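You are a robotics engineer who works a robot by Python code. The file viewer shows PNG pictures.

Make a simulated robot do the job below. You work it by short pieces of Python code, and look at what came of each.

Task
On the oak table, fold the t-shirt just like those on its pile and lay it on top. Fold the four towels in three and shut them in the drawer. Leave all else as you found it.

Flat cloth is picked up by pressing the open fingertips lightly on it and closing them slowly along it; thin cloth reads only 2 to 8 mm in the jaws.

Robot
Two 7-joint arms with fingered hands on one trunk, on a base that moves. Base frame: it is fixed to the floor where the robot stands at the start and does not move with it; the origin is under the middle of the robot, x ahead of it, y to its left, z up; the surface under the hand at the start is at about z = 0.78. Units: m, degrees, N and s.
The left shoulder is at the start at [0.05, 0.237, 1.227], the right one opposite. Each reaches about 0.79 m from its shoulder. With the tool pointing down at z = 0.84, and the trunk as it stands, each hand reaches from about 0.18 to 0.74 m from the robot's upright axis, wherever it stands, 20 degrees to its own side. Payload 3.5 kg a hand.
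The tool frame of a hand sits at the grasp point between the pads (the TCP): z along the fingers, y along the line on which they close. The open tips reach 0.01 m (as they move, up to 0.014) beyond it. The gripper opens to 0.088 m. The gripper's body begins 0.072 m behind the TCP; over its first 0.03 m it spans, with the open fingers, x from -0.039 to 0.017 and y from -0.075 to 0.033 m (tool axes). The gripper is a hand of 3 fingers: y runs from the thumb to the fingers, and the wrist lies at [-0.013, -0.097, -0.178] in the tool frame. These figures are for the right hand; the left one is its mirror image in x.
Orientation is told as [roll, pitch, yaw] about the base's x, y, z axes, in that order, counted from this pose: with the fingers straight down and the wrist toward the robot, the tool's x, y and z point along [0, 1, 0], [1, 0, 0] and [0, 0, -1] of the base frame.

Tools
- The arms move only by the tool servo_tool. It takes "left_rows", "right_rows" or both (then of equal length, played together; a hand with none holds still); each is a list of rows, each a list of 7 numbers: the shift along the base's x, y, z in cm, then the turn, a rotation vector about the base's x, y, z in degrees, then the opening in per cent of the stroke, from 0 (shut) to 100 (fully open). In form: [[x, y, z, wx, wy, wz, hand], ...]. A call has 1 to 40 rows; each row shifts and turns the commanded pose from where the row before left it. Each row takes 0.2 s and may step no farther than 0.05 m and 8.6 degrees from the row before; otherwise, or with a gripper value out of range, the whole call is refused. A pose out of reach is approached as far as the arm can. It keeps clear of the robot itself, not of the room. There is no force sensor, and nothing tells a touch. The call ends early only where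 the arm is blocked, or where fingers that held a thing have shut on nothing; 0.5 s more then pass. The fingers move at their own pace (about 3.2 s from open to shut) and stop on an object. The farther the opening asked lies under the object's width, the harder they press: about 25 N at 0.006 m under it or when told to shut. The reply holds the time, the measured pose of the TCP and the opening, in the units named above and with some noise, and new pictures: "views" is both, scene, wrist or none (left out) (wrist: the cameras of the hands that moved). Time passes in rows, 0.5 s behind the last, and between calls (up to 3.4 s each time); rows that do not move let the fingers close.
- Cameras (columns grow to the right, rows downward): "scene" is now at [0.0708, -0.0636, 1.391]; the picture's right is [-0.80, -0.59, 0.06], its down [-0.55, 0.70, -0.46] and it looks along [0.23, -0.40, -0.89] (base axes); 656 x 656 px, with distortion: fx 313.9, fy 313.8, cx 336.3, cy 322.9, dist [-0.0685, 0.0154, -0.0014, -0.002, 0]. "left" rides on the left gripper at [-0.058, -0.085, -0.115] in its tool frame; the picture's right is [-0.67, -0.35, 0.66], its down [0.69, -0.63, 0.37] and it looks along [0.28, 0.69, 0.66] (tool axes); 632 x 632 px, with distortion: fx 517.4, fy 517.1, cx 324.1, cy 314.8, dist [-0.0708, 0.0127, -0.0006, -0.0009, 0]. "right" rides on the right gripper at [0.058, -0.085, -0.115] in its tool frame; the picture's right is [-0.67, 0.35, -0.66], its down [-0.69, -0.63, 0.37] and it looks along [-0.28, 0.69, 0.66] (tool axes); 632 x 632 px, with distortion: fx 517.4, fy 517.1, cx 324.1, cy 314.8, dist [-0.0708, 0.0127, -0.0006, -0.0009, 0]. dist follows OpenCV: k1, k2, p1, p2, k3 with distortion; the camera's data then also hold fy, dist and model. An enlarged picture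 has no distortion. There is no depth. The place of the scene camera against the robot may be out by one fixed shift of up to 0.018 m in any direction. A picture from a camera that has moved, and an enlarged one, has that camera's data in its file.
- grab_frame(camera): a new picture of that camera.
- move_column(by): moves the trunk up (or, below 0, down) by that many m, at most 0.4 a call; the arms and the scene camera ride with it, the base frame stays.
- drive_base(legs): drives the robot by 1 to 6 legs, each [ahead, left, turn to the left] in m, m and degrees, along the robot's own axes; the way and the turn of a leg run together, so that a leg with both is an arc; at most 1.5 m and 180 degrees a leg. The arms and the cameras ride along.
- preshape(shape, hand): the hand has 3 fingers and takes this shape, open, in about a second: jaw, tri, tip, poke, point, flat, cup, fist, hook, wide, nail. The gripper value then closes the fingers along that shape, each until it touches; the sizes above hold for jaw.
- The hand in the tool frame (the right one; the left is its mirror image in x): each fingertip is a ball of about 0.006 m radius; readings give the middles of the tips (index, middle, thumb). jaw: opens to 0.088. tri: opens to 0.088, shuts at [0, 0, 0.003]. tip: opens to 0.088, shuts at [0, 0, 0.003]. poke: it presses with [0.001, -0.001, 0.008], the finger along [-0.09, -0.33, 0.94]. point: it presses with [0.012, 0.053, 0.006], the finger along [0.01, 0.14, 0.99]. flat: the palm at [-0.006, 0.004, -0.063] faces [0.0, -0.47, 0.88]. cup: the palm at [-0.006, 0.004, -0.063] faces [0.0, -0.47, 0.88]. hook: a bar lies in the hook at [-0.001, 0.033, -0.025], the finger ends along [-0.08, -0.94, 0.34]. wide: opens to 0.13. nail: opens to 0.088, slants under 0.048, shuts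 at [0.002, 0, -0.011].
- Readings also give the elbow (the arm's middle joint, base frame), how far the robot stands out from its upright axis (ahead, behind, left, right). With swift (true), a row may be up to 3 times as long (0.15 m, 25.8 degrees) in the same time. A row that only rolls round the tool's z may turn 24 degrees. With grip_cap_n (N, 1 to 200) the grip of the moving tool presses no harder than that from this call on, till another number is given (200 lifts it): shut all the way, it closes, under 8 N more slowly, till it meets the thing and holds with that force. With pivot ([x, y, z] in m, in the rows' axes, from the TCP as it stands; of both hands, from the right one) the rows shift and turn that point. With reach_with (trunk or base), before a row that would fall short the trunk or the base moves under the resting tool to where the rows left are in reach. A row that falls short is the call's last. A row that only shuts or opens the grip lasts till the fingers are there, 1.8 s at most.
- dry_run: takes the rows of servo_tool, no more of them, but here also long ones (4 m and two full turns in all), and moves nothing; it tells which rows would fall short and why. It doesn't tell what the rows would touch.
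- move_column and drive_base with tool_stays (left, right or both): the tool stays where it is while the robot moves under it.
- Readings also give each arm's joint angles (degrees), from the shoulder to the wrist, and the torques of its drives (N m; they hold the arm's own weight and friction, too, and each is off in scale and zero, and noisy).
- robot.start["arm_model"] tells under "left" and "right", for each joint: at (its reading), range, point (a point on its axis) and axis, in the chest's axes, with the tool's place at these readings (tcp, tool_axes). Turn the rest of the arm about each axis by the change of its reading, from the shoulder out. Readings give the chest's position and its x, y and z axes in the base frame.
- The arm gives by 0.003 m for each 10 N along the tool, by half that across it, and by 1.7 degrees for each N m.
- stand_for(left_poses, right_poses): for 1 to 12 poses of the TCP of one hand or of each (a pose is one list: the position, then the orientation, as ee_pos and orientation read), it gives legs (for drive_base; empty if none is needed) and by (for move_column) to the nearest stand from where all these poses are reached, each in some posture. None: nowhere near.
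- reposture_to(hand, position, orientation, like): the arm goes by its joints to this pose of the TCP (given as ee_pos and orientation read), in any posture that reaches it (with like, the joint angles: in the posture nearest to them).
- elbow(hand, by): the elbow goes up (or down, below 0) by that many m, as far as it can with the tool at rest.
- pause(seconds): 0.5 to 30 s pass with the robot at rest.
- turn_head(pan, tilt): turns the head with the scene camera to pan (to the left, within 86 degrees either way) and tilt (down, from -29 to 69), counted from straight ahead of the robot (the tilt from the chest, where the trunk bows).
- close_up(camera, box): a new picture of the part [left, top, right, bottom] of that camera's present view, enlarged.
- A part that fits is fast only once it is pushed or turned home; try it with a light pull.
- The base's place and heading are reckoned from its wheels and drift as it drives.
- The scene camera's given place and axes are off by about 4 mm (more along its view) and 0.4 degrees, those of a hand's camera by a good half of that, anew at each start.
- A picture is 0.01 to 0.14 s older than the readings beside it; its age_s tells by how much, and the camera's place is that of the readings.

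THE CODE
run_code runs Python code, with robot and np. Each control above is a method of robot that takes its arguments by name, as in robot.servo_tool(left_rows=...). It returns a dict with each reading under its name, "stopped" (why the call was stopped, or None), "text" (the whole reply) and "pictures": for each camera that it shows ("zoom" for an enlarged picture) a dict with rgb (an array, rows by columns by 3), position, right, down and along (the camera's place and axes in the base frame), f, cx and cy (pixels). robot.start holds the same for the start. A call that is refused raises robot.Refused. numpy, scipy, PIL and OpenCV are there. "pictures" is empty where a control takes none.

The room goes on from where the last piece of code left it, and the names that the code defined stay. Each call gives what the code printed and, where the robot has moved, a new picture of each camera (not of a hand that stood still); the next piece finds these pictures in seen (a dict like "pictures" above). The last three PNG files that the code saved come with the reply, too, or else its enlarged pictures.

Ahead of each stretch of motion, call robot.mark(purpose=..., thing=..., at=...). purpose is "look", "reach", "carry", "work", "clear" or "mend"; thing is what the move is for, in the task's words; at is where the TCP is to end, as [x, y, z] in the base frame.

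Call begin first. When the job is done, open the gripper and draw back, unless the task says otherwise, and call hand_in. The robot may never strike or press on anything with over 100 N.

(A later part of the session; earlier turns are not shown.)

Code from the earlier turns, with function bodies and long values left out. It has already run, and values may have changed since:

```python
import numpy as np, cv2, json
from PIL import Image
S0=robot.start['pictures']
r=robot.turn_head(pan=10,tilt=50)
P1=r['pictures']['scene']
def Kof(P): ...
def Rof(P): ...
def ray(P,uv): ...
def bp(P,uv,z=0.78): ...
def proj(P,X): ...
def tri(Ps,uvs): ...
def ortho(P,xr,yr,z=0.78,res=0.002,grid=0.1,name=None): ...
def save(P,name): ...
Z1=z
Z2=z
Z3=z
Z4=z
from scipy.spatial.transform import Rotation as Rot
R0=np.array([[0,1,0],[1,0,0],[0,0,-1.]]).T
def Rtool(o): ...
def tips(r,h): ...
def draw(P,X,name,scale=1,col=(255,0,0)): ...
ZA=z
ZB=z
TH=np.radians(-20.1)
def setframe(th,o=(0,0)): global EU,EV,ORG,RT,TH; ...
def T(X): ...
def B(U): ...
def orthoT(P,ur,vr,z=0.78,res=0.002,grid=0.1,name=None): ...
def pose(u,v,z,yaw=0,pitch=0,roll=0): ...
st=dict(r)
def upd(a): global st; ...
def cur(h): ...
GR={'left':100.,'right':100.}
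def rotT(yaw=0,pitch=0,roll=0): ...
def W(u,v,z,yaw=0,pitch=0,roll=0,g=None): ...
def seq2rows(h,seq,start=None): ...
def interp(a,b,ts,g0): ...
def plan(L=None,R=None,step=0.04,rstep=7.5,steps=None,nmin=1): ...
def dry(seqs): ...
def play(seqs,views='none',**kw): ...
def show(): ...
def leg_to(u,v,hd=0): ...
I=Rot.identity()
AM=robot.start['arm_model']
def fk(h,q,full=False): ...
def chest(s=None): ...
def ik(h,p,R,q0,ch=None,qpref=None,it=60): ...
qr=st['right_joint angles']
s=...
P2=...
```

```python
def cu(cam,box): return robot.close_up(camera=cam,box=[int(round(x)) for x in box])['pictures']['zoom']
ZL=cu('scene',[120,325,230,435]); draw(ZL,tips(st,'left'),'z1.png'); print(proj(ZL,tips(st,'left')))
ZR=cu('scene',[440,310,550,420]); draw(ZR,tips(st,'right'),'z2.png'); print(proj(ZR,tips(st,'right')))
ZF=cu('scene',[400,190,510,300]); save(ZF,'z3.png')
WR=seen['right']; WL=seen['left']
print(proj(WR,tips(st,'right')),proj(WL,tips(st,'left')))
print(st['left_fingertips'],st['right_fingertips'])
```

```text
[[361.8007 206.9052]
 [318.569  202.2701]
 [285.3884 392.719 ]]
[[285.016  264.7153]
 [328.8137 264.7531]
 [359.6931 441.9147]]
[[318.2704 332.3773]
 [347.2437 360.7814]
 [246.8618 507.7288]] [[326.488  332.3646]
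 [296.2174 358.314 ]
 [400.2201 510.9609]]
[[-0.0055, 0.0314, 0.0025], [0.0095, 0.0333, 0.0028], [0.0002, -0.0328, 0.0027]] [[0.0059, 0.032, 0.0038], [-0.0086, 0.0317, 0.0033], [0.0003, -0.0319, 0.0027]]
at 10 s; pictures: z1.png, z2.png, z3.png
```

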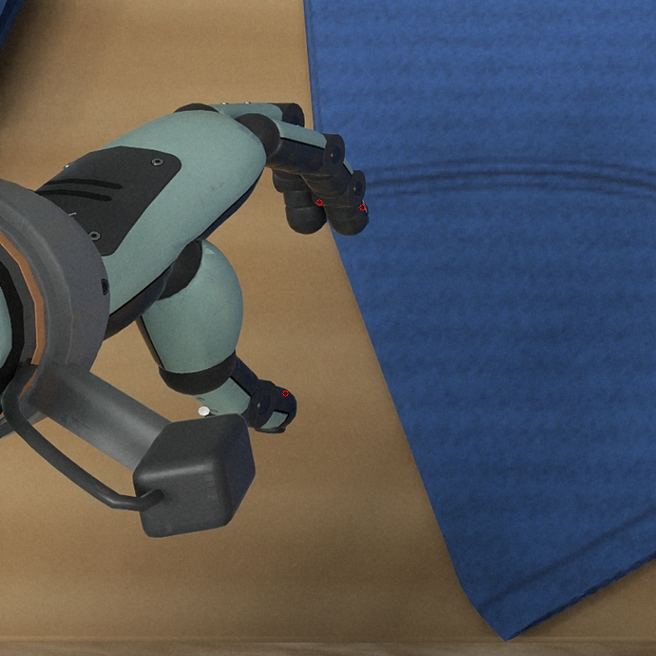

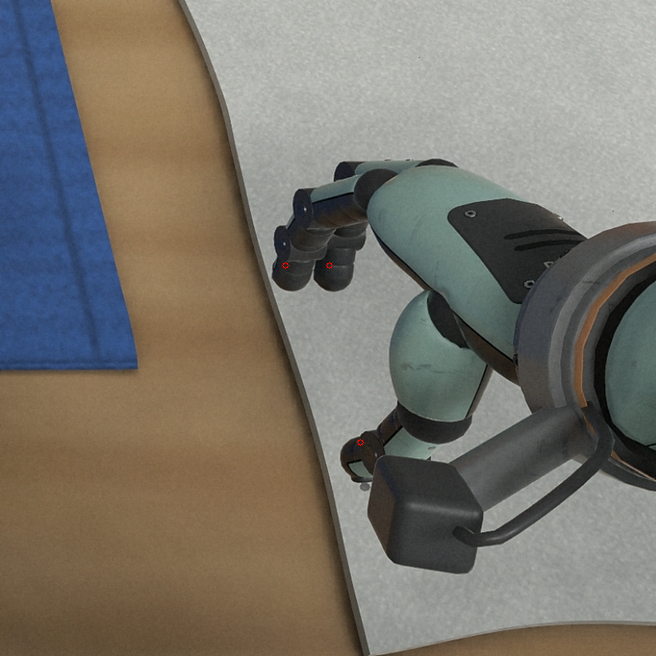

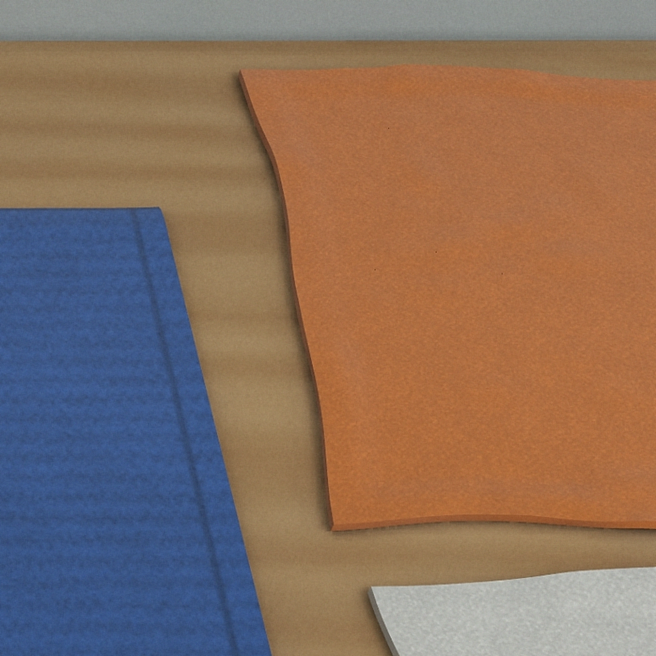

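```python
from scipy.optimize import least_squares
def corr(P,x,hd=None):
    Q=dict(P); R=Rof(P)
    if hd is None: hd=P.get('hd',st['robot x, y, heading'][2])
    Q['position']=np.array(P['position'])+Rot.from_euler('z',hd,degrees=True).apply(x[:3])
    R2=Rot.from_rotvec(x[3:6]).as_matrix()@R
    Q['right'],Q['down'],Q['along']=R2
    return Q
hd2=st['robot x, y, heading'][2]
for P in (ZL,ZR,ZF,P2): P['hd']=hd2
for P in (ZA,ZB,Z1,Z2,Z3,Z4,P1,S0['scene']): P['hd']=0.
tipobs=[(ZL,tips(st,'left'),[[348,217],[305,215],[272,407]]),(ZR,tips(st,'right'),[[290,273],[334,273],[361,455]]),
        (ZA,tips(r,'right')[[0,2]],[[136,170],[226,492]]),(ZB,tips(r,'left')[[2]],[[308,464]])]
pairs=[(ZR,[137,368],WR,[169,359],0.001),(ZF,[160,207],WR,[411,65],0.001),(ZF,[333,527],WR,[386,177],0.004),(ZF,[371,587],WR,[380,204],0.004),(ZF,[240,70],WR,[461,80],0.004),(ZL,[316,189],WL,[317,407],0.001)]
pairs=pairs[:5]
def res(x):
    o=[]
    for P,X,uv in tipobs: o+=list((proj(corr(P,x),X)-uv).ravel()/4)
    for P,uv,Wc,wuv,dz in pairs:
        X=bp(corr(P,x),uv,x[6]+dz); o+=list((proj(Wc,X)[0]-wuv)/2.5)
    o+=list(x[:3]/0.012)+list(x[3:6]/np.radians(0.4))
    return np.array(o)
sol=least_squares(res,np.r_[np.zeros(6),0.78]); CAL=sol.x; print(CAL,np.degrees(CAL[3:6])); print(sol.fun.round(1))
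print(np.sqrt(np.diag(np.linalg.inv(sol.jac.T@sol.jac))))
ZT=float(CAL[6])
def C(P): return corr(P,CAL)
def sc(box=None):
    P=robot.grab_frame(camera='scene')['pictures']['scene'] if box is None else cu('scene',box)
    P['hd']=st['robot x, y, heading'][2]; return C(P)
def boxfor(U,margin=6,cam=None):
    P=cam or sc(); uv=proj(P,B(U)); c=(uv.max(0)+uv.min(0))/2; s=(uv.max(0)-uv.min(0)).max()/2+margin; s=min(max(s,40),327)
    c=np.clip(c,s,655-s); return [c[0]-s,c[1]-s,c[0]+s,c[1]+s]
def top(ur,vr,z=None,res=0.001,grid=0.05,name='o1.png',n=(1,1)):
    """top-down mosaic from enlarged scene pictures"""
    z=ZT if z is None else z; P=sc(); base=orthoT(P,ur,vr,z,res,0); Hh,Ww=base.shape[:2]
    for i in range(n[0]):
        for j in range(n[1]):
            r0,r1=Hh*i//n[0],Hh*(i+1)//n[0]; c0,c1=Ww*j//n[1],Ww*(j+1)//n[1]
            U=[[ur[1]-a*res,vr[1]-b*res,z] for a in(r0,r1) for b in(c0,c1)]
            Zp=sc(boxfor(U,3,P)); t=orthoT(Zp,ur,vr,z,res,0)[r0:r1,c0:c1]; m=t.sum(2)>0
            base[r0:r1,c0:c1][m]=t[m]
    im=base.copy()
    if grid:
        ov=im.copy()
        xs=np.arange(np.ceil(ur[0]/grid-1e-6)*grid,ur[1],grid); ys=np.arange(np.ceil(vr[0]/grid-1e-6)*grid,vr[1],grid)
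        for x in xs: rr=int(round((ur[1]-x)/res)); cv2.line(ov,(0,rr),(Ww,rr),(255,255,255),1)
        for y in ys: c=int(round((vr[1]-y)/res)); cv2.line(ov,(c,0),(c,Hh),(255,255,255),1)
        im=cv2.addWeighted(im,0.8,ov,0.2,0)
        for x in xs: cv2.putText(im,"%.2f"%x,(2,int(round((ur[1]-x)/res))-2),0,0.4,(255,255,0),1)
        for y in ys: cv2.putText(im,"%.2f"%y,(int(round((vr[1]-y)/res))+2,12),0,0.4,(255,255,0),1)
    if name: Image.fromarray(im).save(name)
    return base
top((0.38,1.24),(0.0,0.85),n=(2,2));
ZP=sc([0,235,160,395]); save(ZP,'z1.png')
```

```text
[ 0.0126 -0.0051  0.0019  0.0146  0.0037 -0.0021  0.787 ] [ 0.8354  0.2131 -0.1183]
[ 0.   0.6 -0.1 -0.1 -0.   0.3 -1.3  0.2 -1.2  0.2 -0.5 -0.2  1.9  1.4  0.8  0.2  0.7 -0.2 -0.5  2.8  0.1 -0.7 -0.2 -0.6  0.5 -0.1  0.1 -1.3  1.  -0.4  0.2
  2.1  0.5 -0.3]
[0.0019 0.0018 0.0009 0.0032 0.0025 0.0013 0.002 ]
at 10 s; pictures: o1.png, z1.png
```

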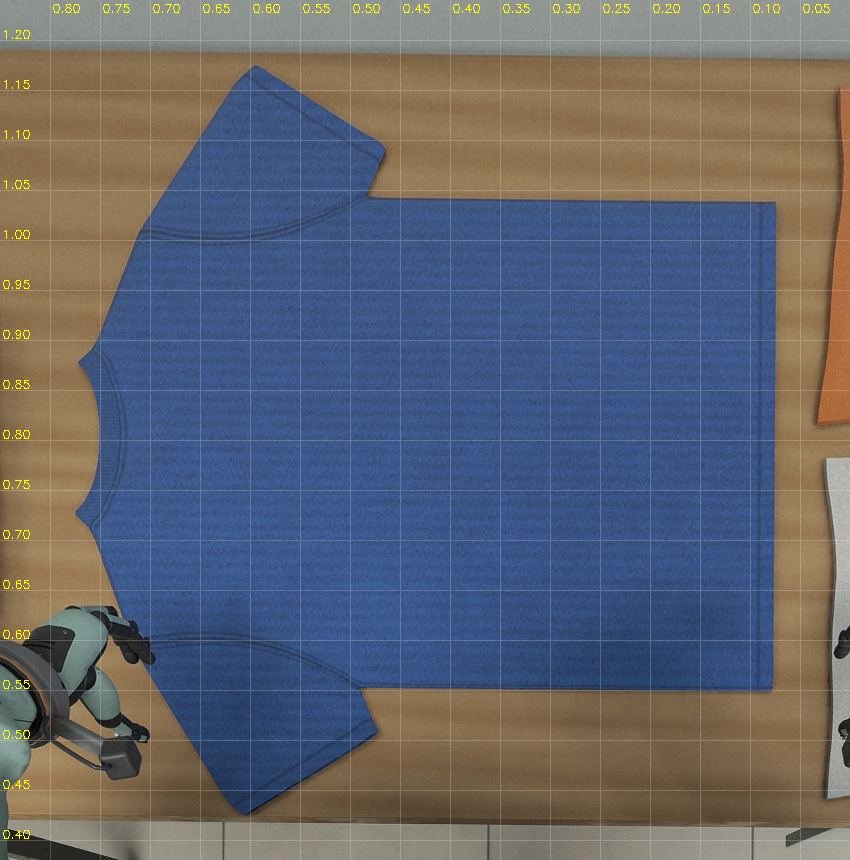

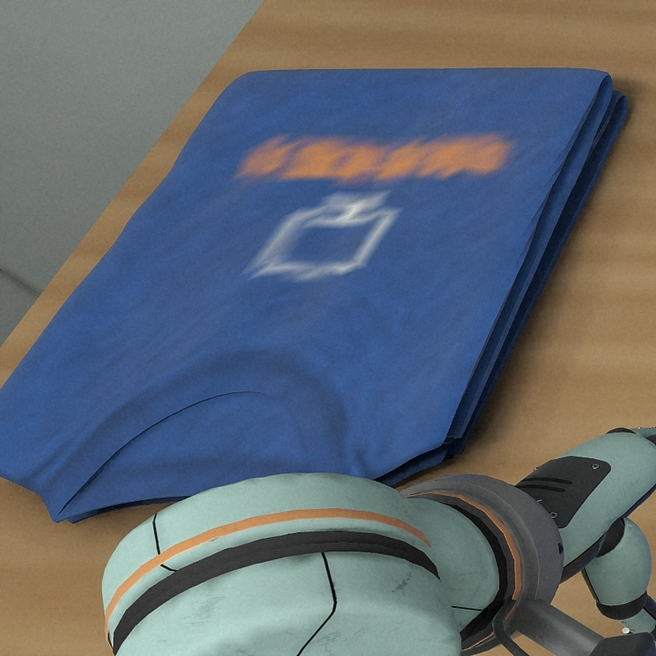

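```python
setframe(np.radians(-20.55))
for a_,b_ in [((560,213),(611,74)),((85,372),(57,518)),((335,144),(247,71)),((318,405),(444,440)),((567,236),(627,95))]:
    X,e=tri([C(Z1),ZP],[a_,b_]); print(T(X),np.round(e,4))
print(T(bp(C(Z1),[[515,389],[627,294]],ZT)))
a1=orthoT(ZP,(0.48,0.98),(0.8,1.22),z=0.82,res=0.001,grid=0.05); a2=orthoT(C(Z1),(0.48,0.98),(0.8,1.22),z=0.82,res=0.001,grid=0.05)
Image.fromarray(np.hstack([a1,a2])).save('z1.png')
top((0.38,1.24),(0.0,0.85),n=(2,2));
```

```text
[0.8782 0.8479 0.8373] [0.0033 0.0033]
[0.5614 1.0847 0.7959] [0.0034 0.0034]
[0.8831 1.1097 0.8326] [0.007 0.007]
[0.6032 0.8632 0.8158] [0.0008 0.0008]
[0.8789 0.8471 0.817 ] [0.0031 0.0031]
[[0.7178 0.7802 0.787 ]
 [0.8665 0.7837 0.787 ]]
at 10 s; pictures: z1.png, o1.png
```

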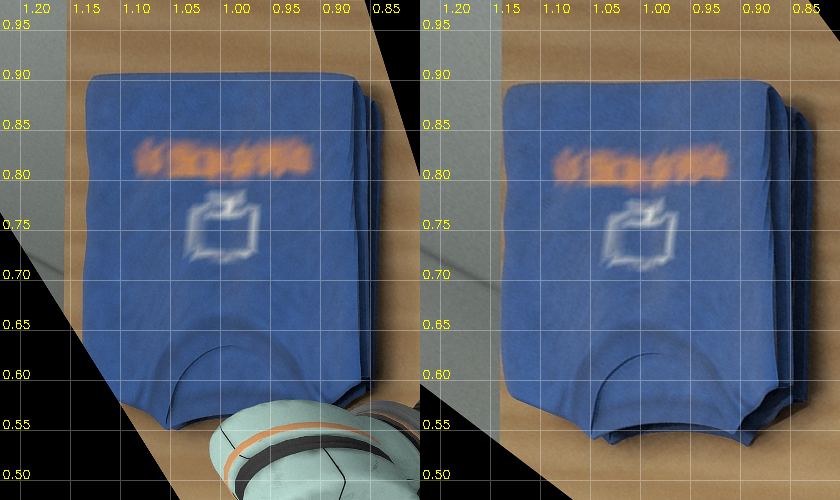

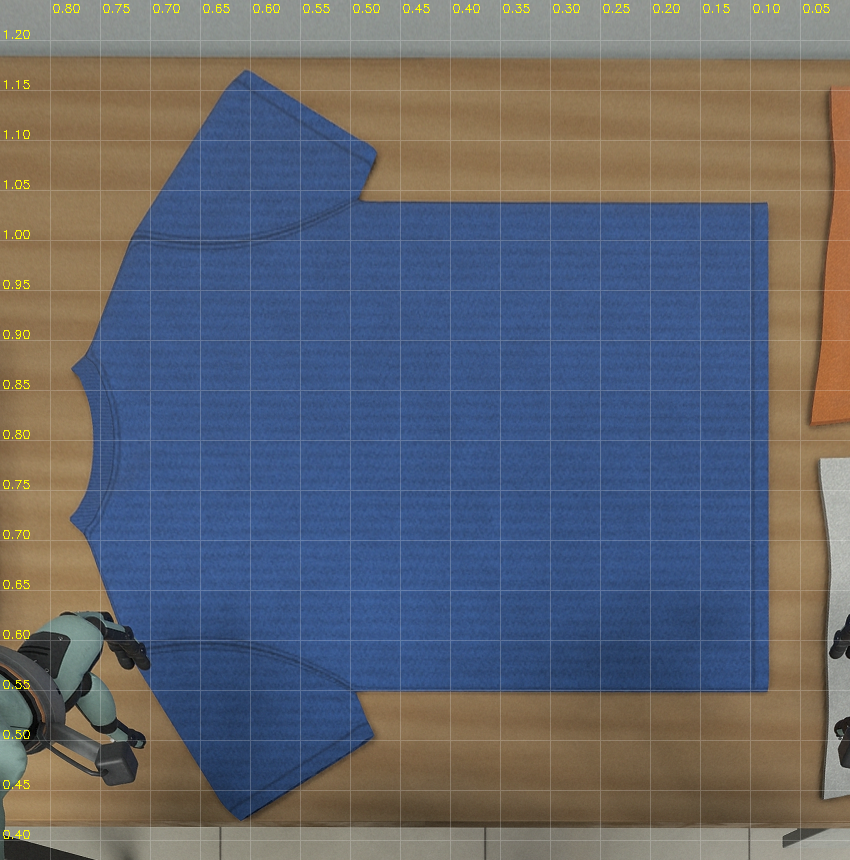

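```python
def mk(purpose,thing,U): robot.mark(purpose=purpose,thing=thing,at=[float(x) for x in B(U)])
mk("reach","t-shirt",[0.463,0.607,0.80])
s=plan(L=[W(0.463,0.607,0.875,g=45)],R=[W(0.577,0.105,0.875,g=45)],step=0.03)
if dry(s):
    a=play(s,views='wrist'); WA=a['pictures']
    a=upd(robot.move_column(by=-0.06)); show()
    print(tips(st,'left'),tips(st,'right'))
```

```text
dry(3): every row is in reach
left T [0.4635 0.6068 0.8129] rpy [-0.1  0.2 -0. ] w 0.04 elbow [0.108 0.615 0.866] q [-15.4, 3.2, 0.0, 144.2, 37.3, -102.6, 31.4]
right T [0.5769 0.105  0.8159] rpy [-0.1 -0.1 -0. ] w 0.0374 elbow [ 0.249 -0.06   0.913] q [9.9, 38.5, -15.3, 126.2, 48.0, -96.9, 64.8]
base [0.1538 0.3573] -0.1 chest [0.1629 0.3584 1.1573] bow 7.5 travel [-0.234, 0.22] out [0.48, 0.26, 0.32, 0.49] clock 12.1
[[0.6692 0.3907 0.8097]
 [0.6745 0.4046 0.8094]
 [0.622  0.4152 0.81  ]] [[ 0.6037 -0.1094  0.8123]
 [ 0.5979 -0.1215  0.812 ]
 [ 0.5518 -0.0949  0.8131]]
at 12 s; pictures: scene, right, left
```

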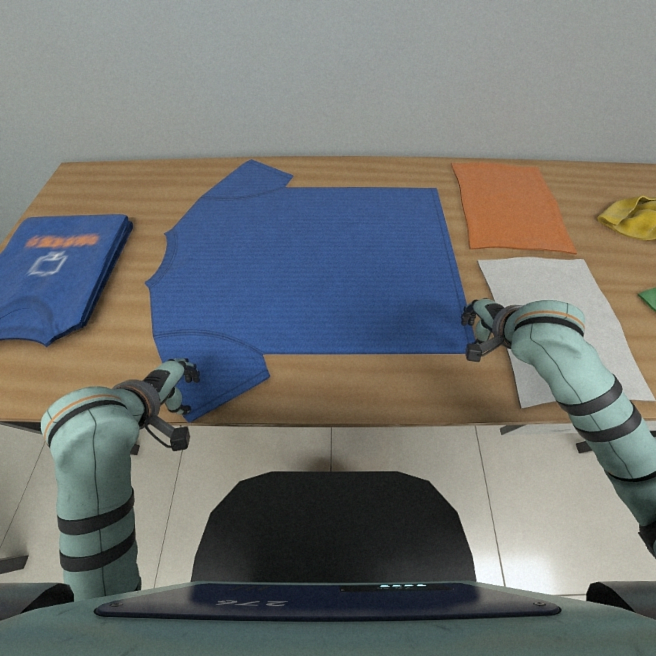

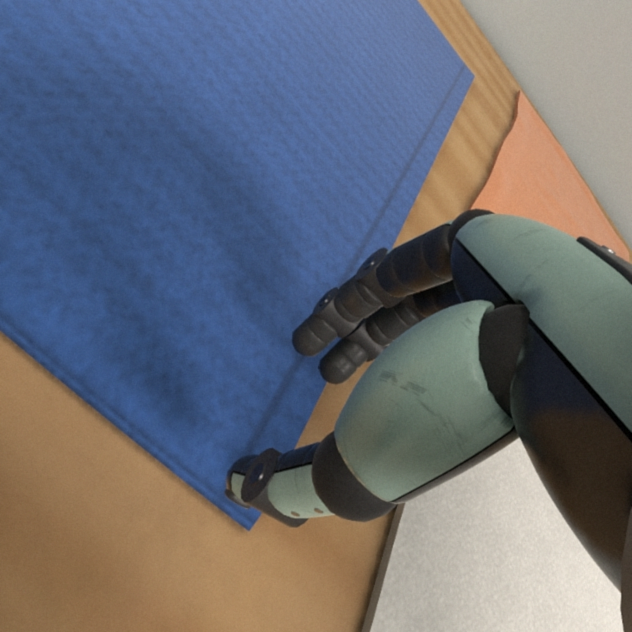

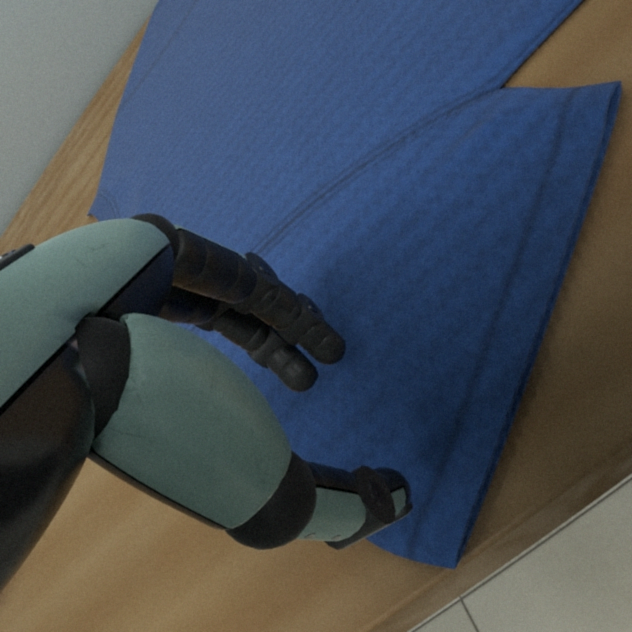

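```python
WB={k:seen[k] for k in seen}
X,e=tri([WR,WB['right']],[[169,359],[248,529]]); print(T(X),e)
print(T(bp(WB['right'],[[248,529],[474,77]],0.788)), T(bp(WB['left'],[[456,568],[621,81],[501,87]],0.788)))
print(T(bp(WB['right'],[[248,529],[474,77]],0.782)), T(bp(WB['left'],[[456,568],[621,81],[501,87]],0.782)))
Image.fromarray(np.hstack([WA['left']['rgb'],WA['right']['rgb']])).save('z1.png')
def arc(uf,u0,u1,z0,z1,n,k=0.85):
    """TCP path of a fold: u0->u1, peak over the fold line; blend of circle and triangle"""
    t=np.linspace(0,1,n+1)[1:]; t=0.5*t+0.5*(3*t**2-2*t**3); ph=np.pi*t
    c=-np.cos(ph); d=abs(u1-u0)/2
    hz=(1-np.abs(c)**1.5)**(1/1.5)
    return (u0+u1)/2+(u1-u0)/2*c, z0+(z1-z0)*t+k*d*hz
n=20
ul,zl=arc(0.661,0.483,0.833,0.795,0.803,n); ur_,zr=arc(0.661,0.597,0.72,0.795,0.803,n)
s={'left':[W(u,0.607,z) for u,z in zip(ul,zl)],'right':[W(u,0.105,z) for u,z in zip(ur_,zr)]}
dry(s)
```

```text
[0.5559 0.0838 0.7787] [0.0009997517464299926, 0.0009997517464299468]
[[0.5511 0.0893 0.788 ]
 [1.0242 0.0848 0.788 ]] [[0.4179 0.611  0.788 ]
 [0.5022 0.479  0.788 ]
 [0.5428 0.4986 0.788 ]]
[[0.5536 0.0862 0.782 ]
 [1.0466 0.0815 0.782 ]] [[0.4196 0.6137 0.782 ]
 [0.5075 0.4761 0.782 ]
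 [0.5498 0.4965 0.782 ]]
dry(20): every row is in reach
at 12 s; pictures: scene, z1.png
```

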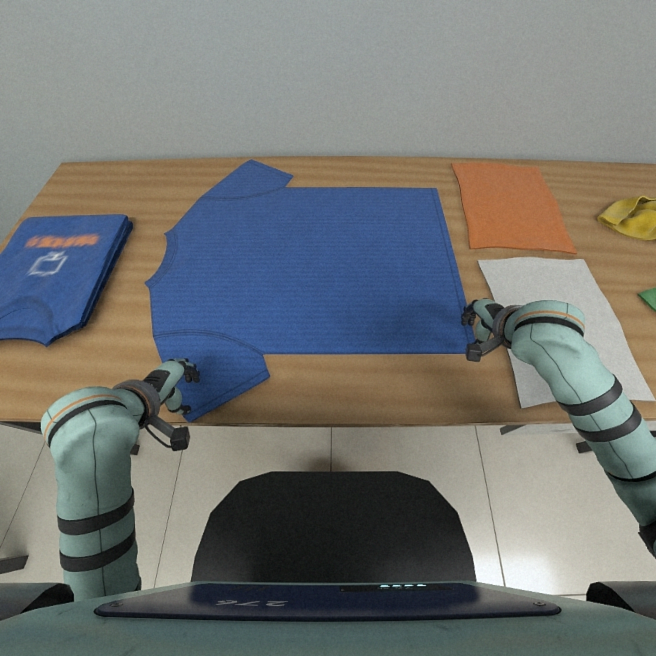

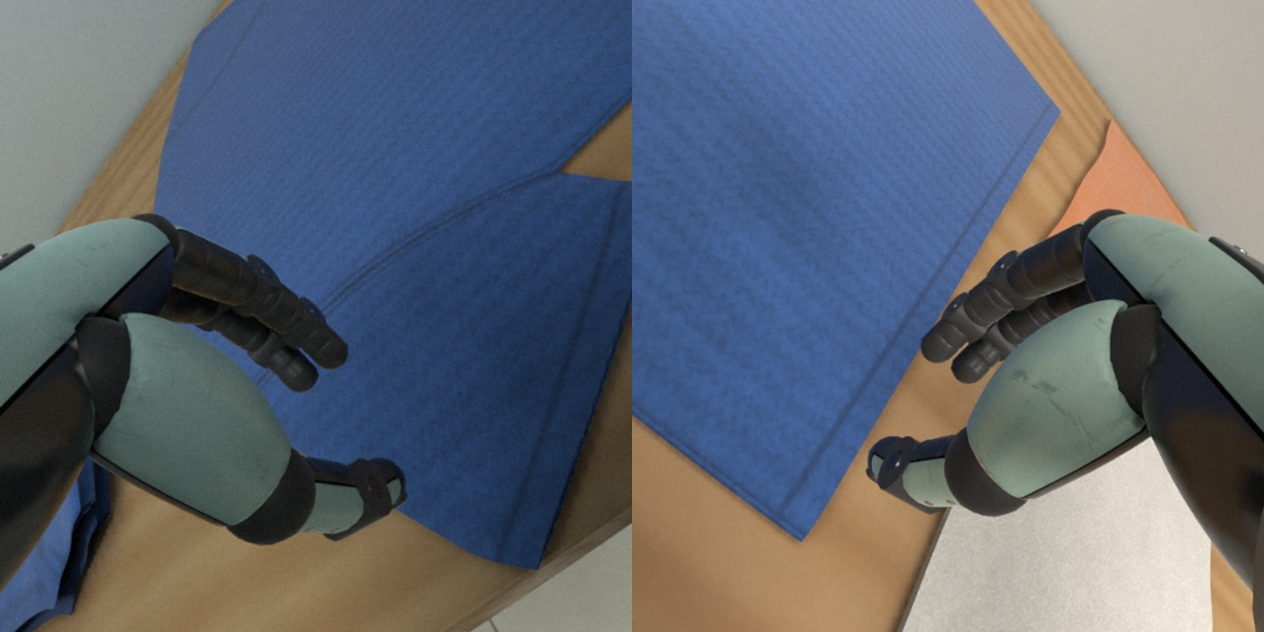

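```python
for Ps,uv in [([WR,WA['right'],WB['right']],[[169,359],[171,541],[248,529]]),([WA['left'],WB['left']],[[539,569],[456,568]]),([WA['left'],WB['left']],[[560,171],[501,87]]),([WR,WA['right'],WB['right']],[[411,65],[429,112],[474,77]])]:
    X,e=tri(Ps,uv); print(T(X),np.round(e,4))
def tq(): return np.array(st['left_joint torques'])[:4],np.array(st['right_joint torques'])[:4]
print(tq())
s=plan(L=[W(0.463,0.610,0.797)],R=[W(0.580,0.105,0.797)],step=0.01)
play(s); print(T(cur('left')[0]),T(cur('right')[0]),tq(),st['left_fingertips'],st['right_fingertips'])
```

```text
[0.5559 0.0836 0.779 ] [0.0008 0.0006 0.0012]
[0.4184 0.6106 0.7882] [0.0006 0.0006]
[0.5521 0.4952 0.78  ] [0.0006 0.0006]
[1.0534 0.0805 0.7806] [0.0004 0.0005 0.0004]
(array([2.12, 0.57, 1.41, 3.73]), array([6.23, 3.  , 2.75, 3.73]))
[0.4633 0.6099 0.7965] [0.5803 0.1052 0.7967] (array([1.12, 1.93, 1.57, 4.03]), array([6.14, 3.15, 2.58, 3.85])) [[-0.006, 0.026, 0.0031], [0.0088, 0.0261, 0.0034], [0.0003, -0.0268, 0.003]] [[0.0045, 0.0268, 0.0036], [-0.0088, 0.0256, 0.004], [-0.0002, -0.0269, 0.0028]]
at 13 s; pictures: scene, right, left
```

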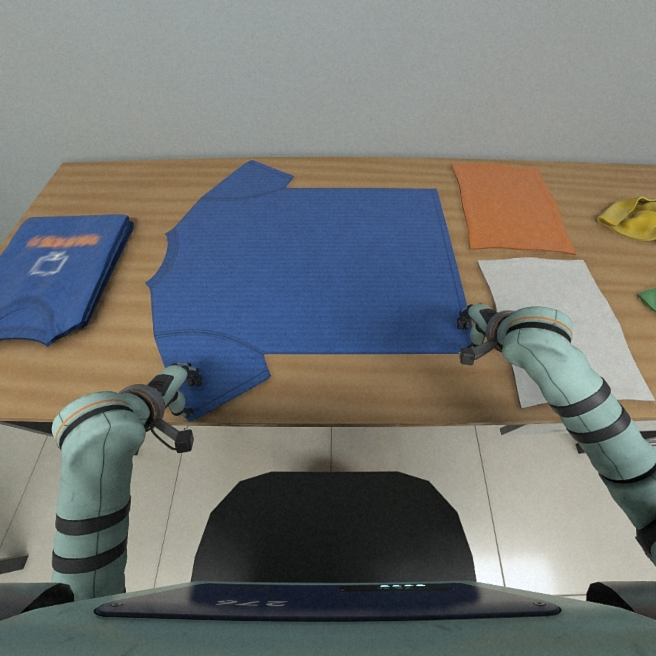

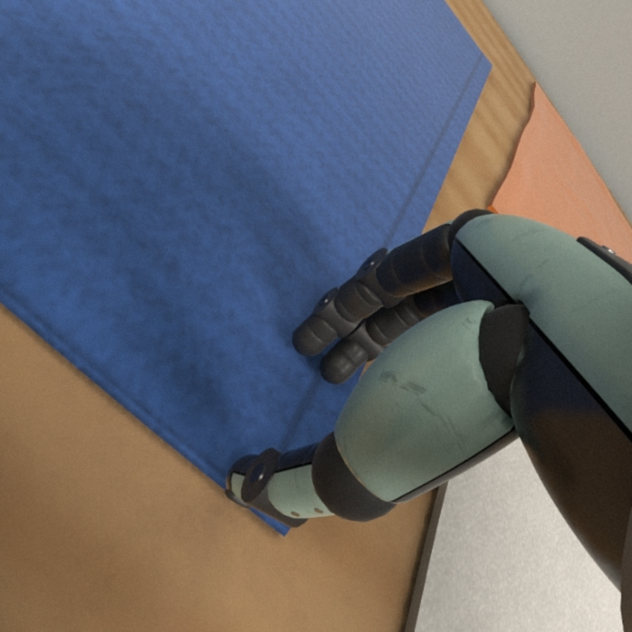

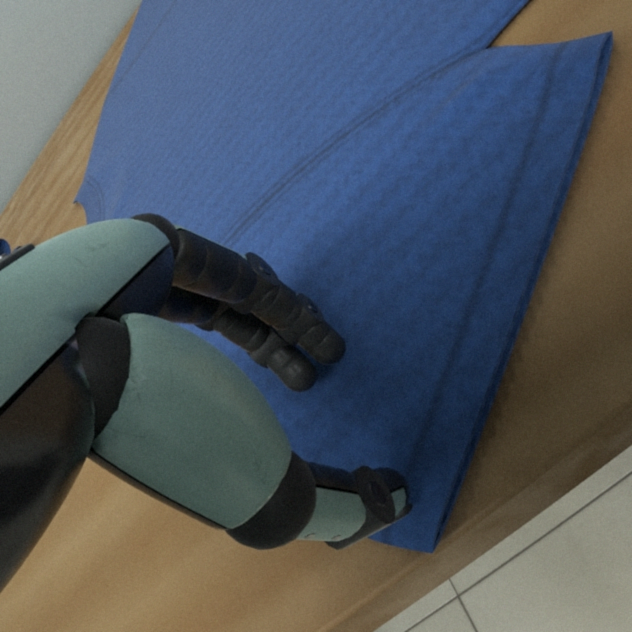

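```python
CMD={h:cur(h) for h in('left','right')}
def sync():
    for h in('left','right'): CMD[h]=cur(h)
def seq2rows(h,seq,start=None):
    p,R=start if start is not None else CMD[h]; rows=[]; g0=GR[h]
    for q,Q,g in seq:
        if g is None: g=g0
        rows.append([*map(float,(q-p)*100),*map(float,(Q*R.inv()).as_rotvec(degrees=True)),float(np.clip(g,0,100))]); p,R,g0=q,Q,g
    return rows
def plan(L=None,R=None,step=0.04,rstep=7.5,steps=None,nmin=1,start=None):
    H={h:w for h,w in(('left',L),('right',R)) if w}
    n=len(next(iter(H.values()))); out={h:[] for h in H}; last={h:(*CMD[h],GR[h]) for h in H}
    if start:
        for h in H:
            out[h]=list(start[h]); g=GR[h]
            for w in out[h]: g=g if w[2] is None else w[2]
            last[h]=(out[h][-1][0],out[h][-1][1],g)
    for i in range(n):
        s=steps[i] if steps else step
        k=nmin
        for h in H:
            w=H[h][i] or last[h]
            k=max(k,int(np.ceil(np.linalg.norm(w[0]-last[h][0])/s-1e-6)),int(np.ceil(np.degrees((w[1]*last[h][1].inv()).magnitude())/rstep-1e-6)))
        for h in H:
            w=H[h][i] or last[h]
            out[h]+=interp(last[h],w,np.arange(1,k+1)/k,last[h][2]); last[h]=out[h][-1]
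    return out
def play(seqs,views='none',**kw):
    n=len(next(iter(seqs.values()))); rows={h:seq2rows(h,s) for h,s in seqs.items()}
    for i in range(0,n,40):
        a=upd(robot.servo_tool(**{h+'_rows':r_[i:i+40] for h,r_ in rows.items()},views=views if i+40>=n else 'none',**kw))
        for h in rows: GR[h]=rows[h][i:i+40][-1][6]; w=seqs[h][i:i+40][-1]; CMD[h]=(w[0],w[1])
        if a.get('stopped') or 'short' in a['text']: print(a['text']); sync(); break
    return a
def err():
    for h in('left','right'): print(h,'cmd',T(CMD[h][0]),'meas-cmd mm',((T(cur(h)[0])-T(CMD[h][0]))*1000).round(1),'deg',((cur(h)[1]*CMD[h][1].inv()).as_rotvec(degrees=True)@RT).round(1),'w',st[h+'_width'],'tq',st[h+'_joint torques'][:4],'tipz',tips(st,h)[:,2])
for z in (0.789,0.786):
    play(plan(L=[W(0.463,0.610,z)],R=[W(0.580,0.105,z)],step=0.005)); err()
```

```text
left cmd [0.463 0.61  0.789] meas-cmd mm [-0.2  0.1  2. ] deg [ 0.1 -0.2 -0. ] w 0.04 tq [-0.35, 2.35, 1.35, 2.02] tipz [0.788  0.7877 0.7895]
right cmd [0.58  0.105 0.789] meas-cmd mm [-0.1  0.2  2.4] deg [ 0.3 -0.4 -0. ] w 0.0381 tq [3.24, 2.48, 1.01, 2.28] tipz [0.788  0.7889 0.7884]
left cmd [0.463 0.61  0.786] meas-cmd mm [-0.7 -0.   4.6] deg [-0.  -0.6 -0.1] w 0.0398 tq [-3.36, 2.9, 1.26, -1.23] tipz [0.7878 0.7882 0.7889]
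right cmd [0.58  0.105 0.786] meas-cmd mm [-0.7  0.   4.8] deg [ 0.5 -0.8 -0. ] w 0.0405 tq [0.61, 3.13, -0.09, 0.34] tipz [0.7882 0.7885 0.7884]
at 15 s; pictures: scene, right, left
```

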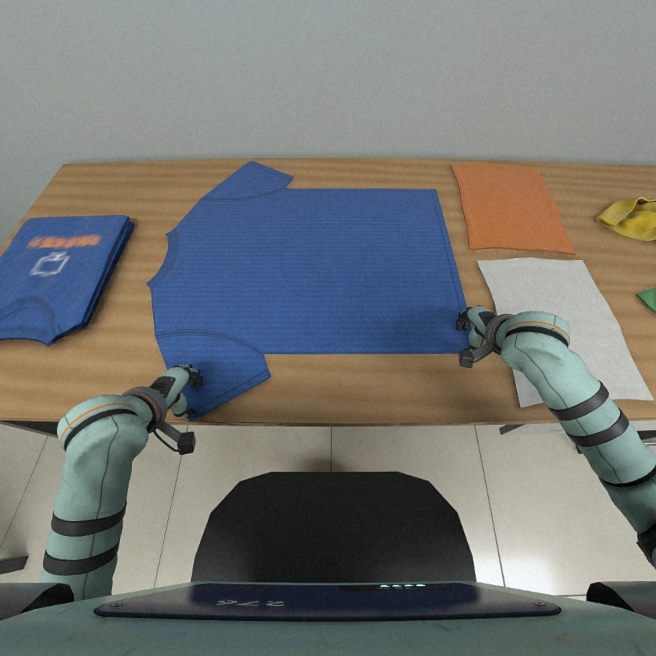

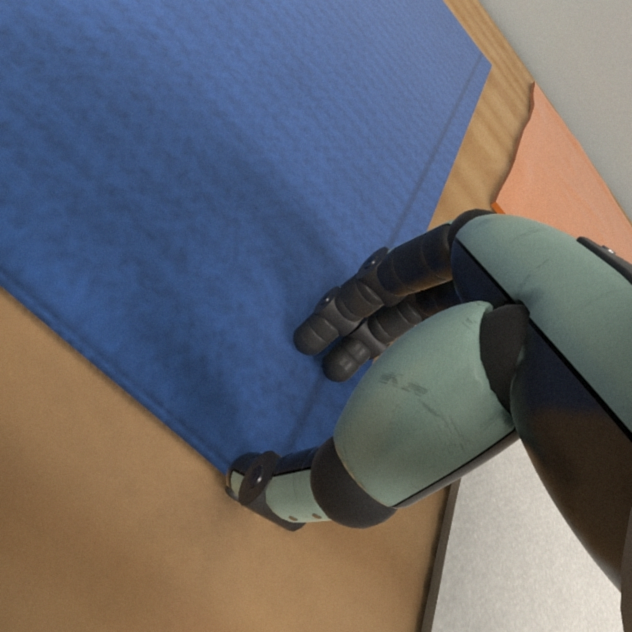

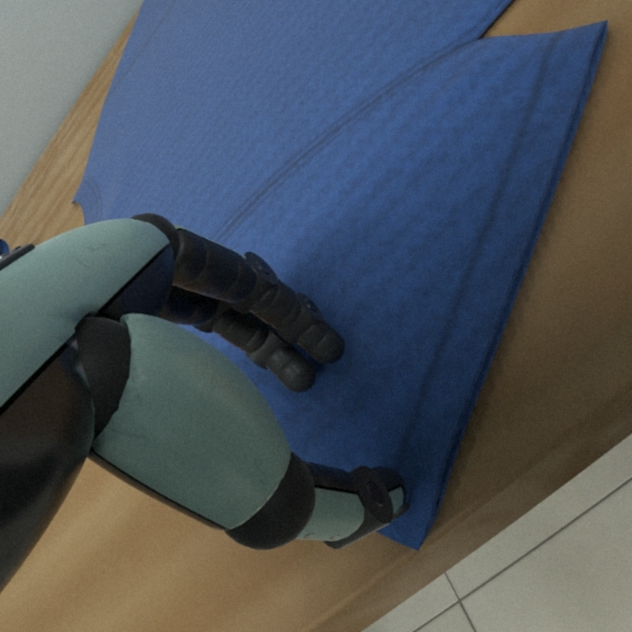

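```python
ZT=0.780
def pinch(hands,z=None,bias=None,dg=5.5,views='none',hold=2,**kw):
    """close slowly; bias=+1 keeps the fingers still, -1 the thumb, 0 symmetric"""
    n=int(np.ceil(max(GR[h] for h in hands)/dg)); s={}
    for h in hands:
        p,R=CMD[h]; p=p.copy()
        if z is not None: p[2]=z[h] if isinstance(z,dict) else z
        y=R.as_matrix()@R0[:,1]; y[2]=0; y/=np.linalg.norm(y); b=(bias or {}).get(h,0); g0=GR[h]
        s[h]=[(p+y*b*0.044*(g0/100)*t,R,g0*(1-t)) for t in np.arange(1,n+1)/n]
        s[h]+=[s[h][-1]]*hold
    return play(s,views=views,**kw)
mk("reach","t-shirt",[0.483,0.61,0.789])
pinch(['left','right'],z=0.789,bias={'left':0.9,'right':0.9}); err()
mk("work","t-shirt",[0.833,0.61,0.80])
play(plan(L=[W(0.483,0.610,0.825)],R=[W(0.599,0.105,0.812)],step=0.012)); err()
```

```text
left cmd [0.4808 0.61   0.789 ] meas-cmd mm [-0.3  0.6  1.6] deg [-0.1 -0.2 -0.1] w 0.0059 tq [0.68, 1.79, 1.32, 2.23] tipz [0.787  0.7893 0.7918]
right cmd [0.5978 0.105  0.789 ] meas-cmd mm [-0.1  0.7  1.8] deg [ 0.5 -0.1  0.1] w 0.0075 tq [5.16, 3.02, 1.62, 2.02] tipz [0.7879 0.7885 0.7916]
left cmd [0.483 0.61  0.825] meas-cmd mm [-0.2  0.2 -0.3] deg [-0.  -0.  -0.1] w 0.0042 tq [2.31, 2.86, 2.43, 3.58] tipz [0.8211 0.8226 0.8259]
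right cmd [0.599 0.105 0.812] meas-cmd mm [ 0.9  0.4 -0.2] deg [ 0.4 -0.  -0. ] w 0.0046 tq [6.85, 3.4, 3.02, 4.02] tipz [0.8088 0.8097 0.8126]
at 19 s; pictures: scene, right, left
```

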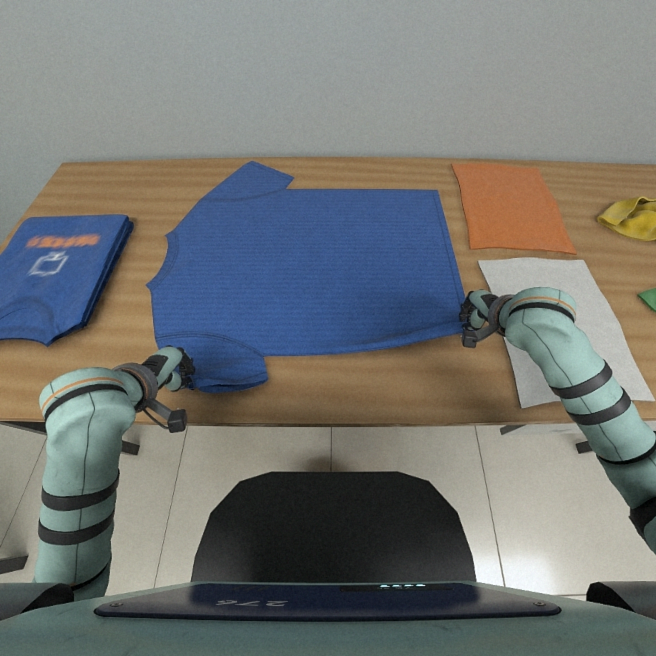

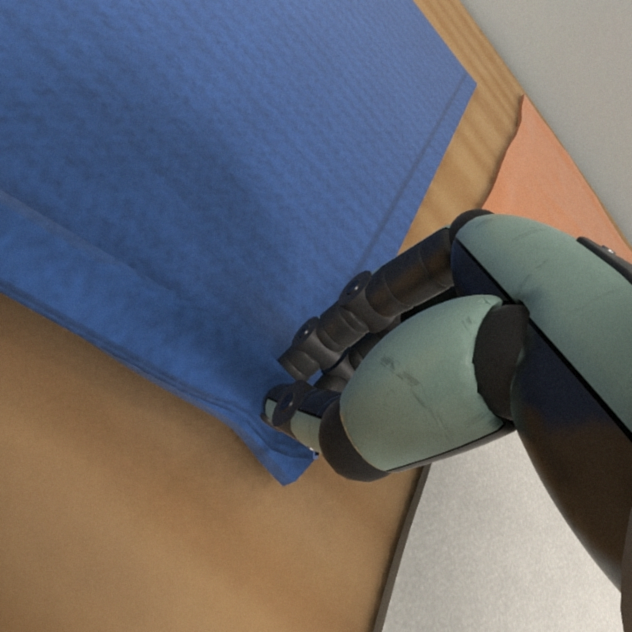

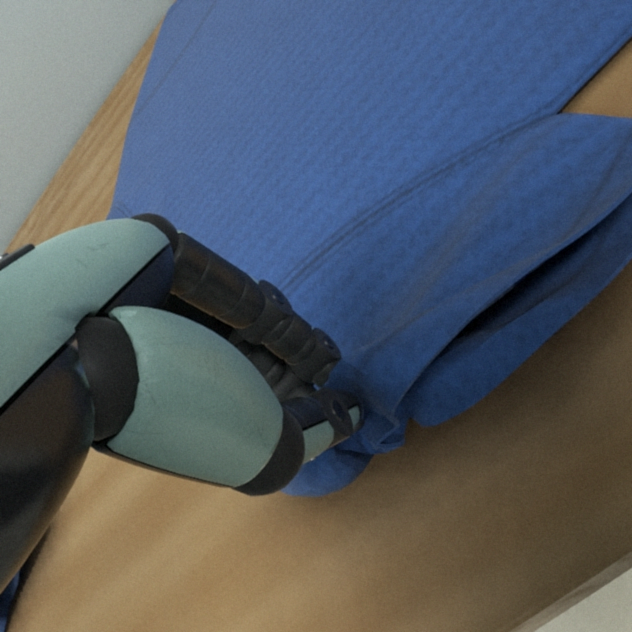

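```python
from scipy.interpolate import CubicSpline, PchipInterpolator
def spline(h,wps,n,ease=0.5):
    """smooth path through table-frame waypoints [u,v,z,yaw,pitch,roll] at equal parameter spacing"""
    p,R=CMD[h]; e=(Rot.from_euler('z',-TH)*R).as_euler('xyz',degrees=True)
    A=[list(T(p))+[e[2],e[1],e[0]]]+[list(w)+[0]*(6-len(w)) for w in wps]; A=np.array(A,float)
    A[0,3]+=360*np.round((A[1,3]-A[0,3])/360)
    f=PchipInterpolator(np.linspace(0,1,len(A)),A); t=np.arange(1,n+1)/n; t=(1-ease)*t+ease*(3*t**2-2*t**3)
    return [W(*x) for x in f(t)]
s={'left':spline('left',[[0.53,0.61,0.885],[0.60,0.61,0.935],[0.68,0.61,0.945],[0.76,0.61,0.90,0,5],[0.815,0.61,0.84,0,10]],18),
   'right':spline('right',[[0.615,0.103,0.835],[0.64,0.103,0.853],[0.67,0.103,0.855,0,5],[0.70,0.103,0.84,0,15],[0.715,0.103,0.818,0,25]],18)}
if dry(s): play(s); err()
```

```text
dry(18): every row is in reach
left cmd [0.815 0.61  0.84 ] meas-cmd mm [ 0.7  1.2 -0.2] deg [ 0.1 -0.2 -0.1] w 0.0037 tq [16.62, 5.15, 2.79, 4.09] tipz [0.8348 0.8368 0.8409]
right cmd [0.715 0.103 0.818] meas-cmd mm [0.3 0.7 0.1] deg [ 0.5 -0.3 -0.1] w 0.0044 tq [14.86, 3.75, 3.09, 3.4] tipz [0.8116 0.8133 0.8199]
at 24 s; pictures: scene, right, left
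```

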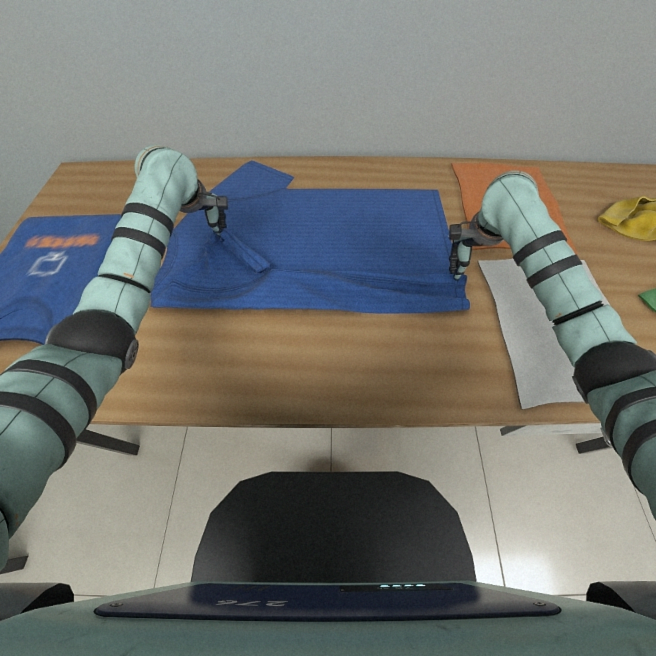

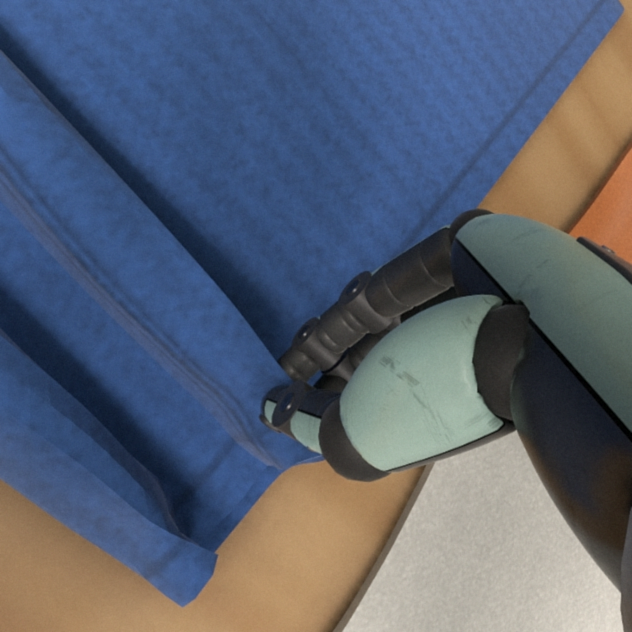

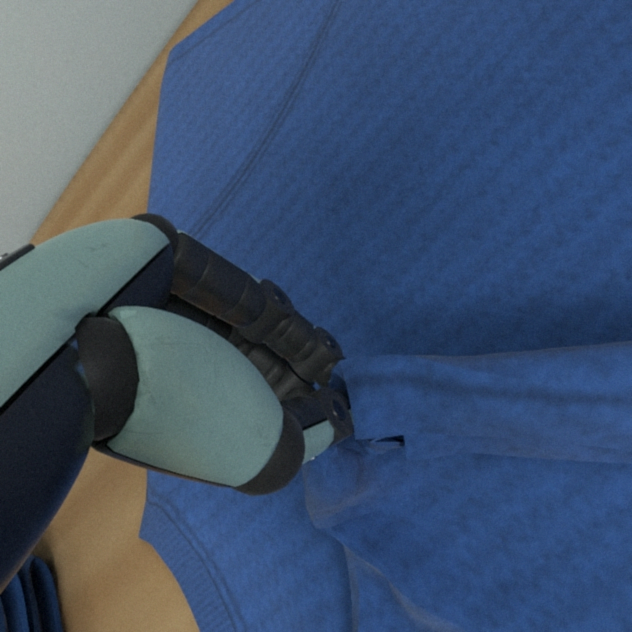

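```python
sol=least_squares(lambda x: res(np.r_[x,0.781]),CAL[:6]); CAL=np.r_[sol.x,0.781]; print(CAL,sol.fun.round(1))
top((0.55,1.2),(0.0,0.85),z=0.785,n=(1,2));
save(sc([380,220,490,330]),'z1.png'); save(sc([170,195,290,315]),'z2.png')
```

```text
[ 0.0112 -0.0064  0.0015  0.012   0.006  -0.0014  0.781 ] [ 0.4  0.5  0.3 -0.2  0.2  0.  -1.2  0.5 -1.1  0.5 -0.4  0.1  2.4  1.8  1.3  0.7  0.6 -0.3  0.3  3.7 -0.2  0.4 -0.7  0.6  0.1  1.  -0.3 -0.4  0.9 -0.5  0.1
  1.7  0.9 -0.2]
at 29 s; pictures: o1.png, z1.png, z2.png
```

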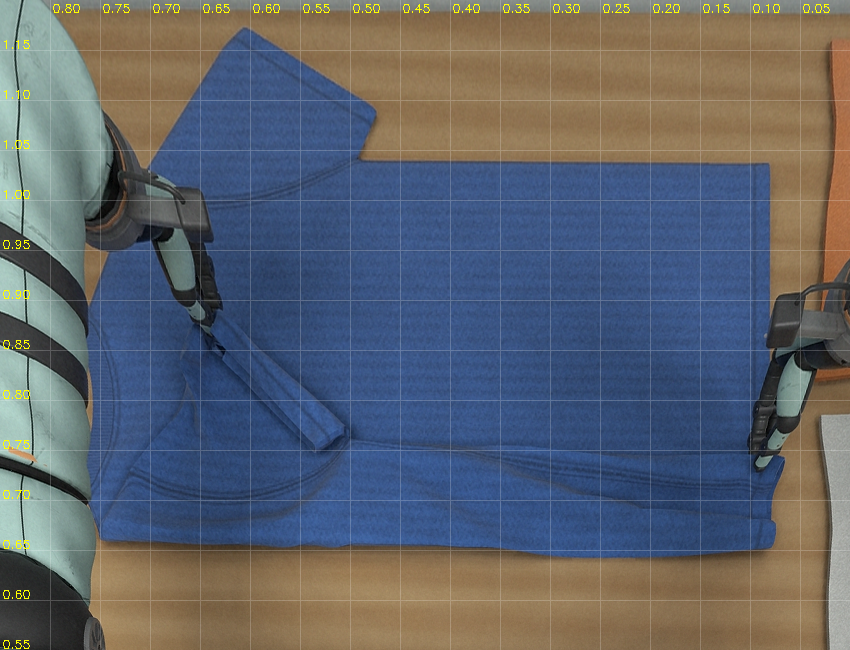

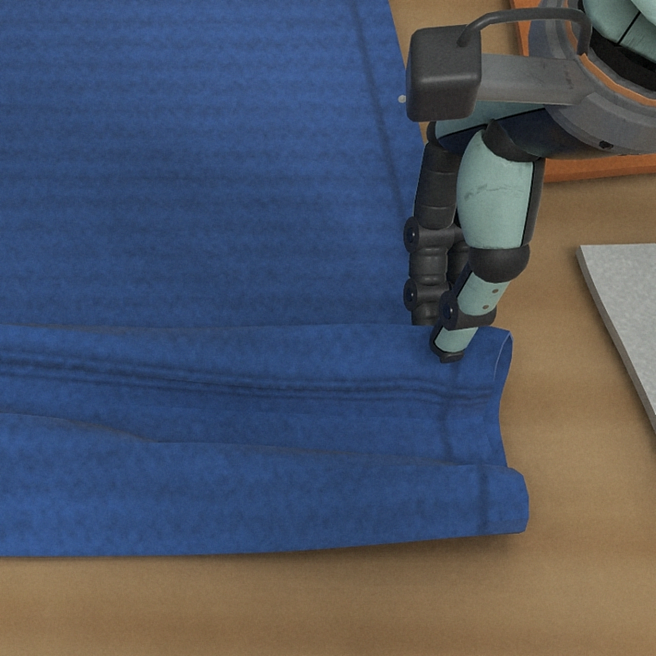

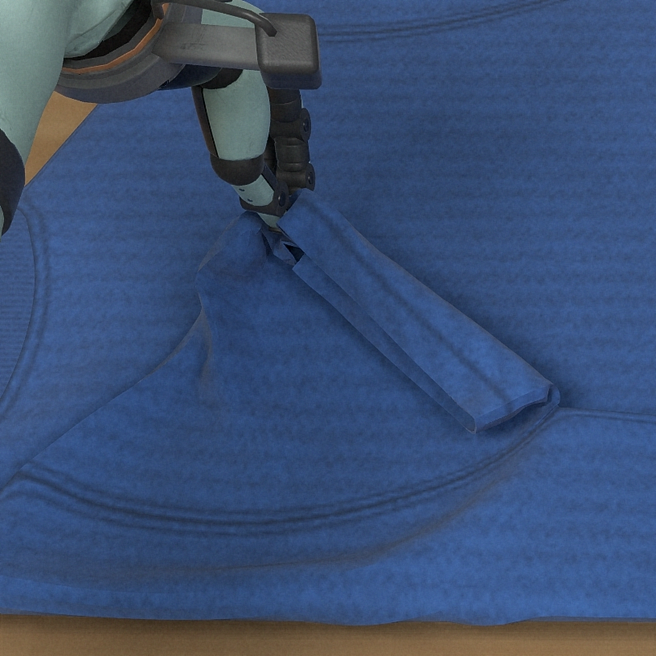

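```python
s=plan(L=[W(0.838,0.61,0.822,0,12),W(0.852,0.61,0.806,0,12)],R=[W(0.735,0.105,0.813,0,25),W(0.748,0.105,0.805,0,25)],step=0.012)
if dry(s):
    play(s); err()
    mk("clear","t-shirt",[0.86,0.61,0.87])
    s=plan(L=[W(0.858,0.61,0.808,0,12,g=25),W(0.868,0.61,0.82,0,10,g=45),W(0.865,0.63,0.875,0,-8,g=45)],R=[W(0.754,0.105,0.808,0,25,g=25),W(0.768,0.105,0.825,0,22,g=45),W(0.83,0.09,0.875,0,0,g=45)],nmin=3,step=0.03)
    if dry(s): play(s); show()
    top((0.55,1.2),(0.0,0.85),z=0.785,n=(1,2));
```

```text
dry(5): left hand would fall short: row 5 (row 5: the arm is stretched; short by 0.007 m and 0.0 degrees; the last pose is in reach with the trunk moved by -0.1 m; with reach_with the robot looks for a place from which the rows are in reach)
at 33 s; pictures: scene
```

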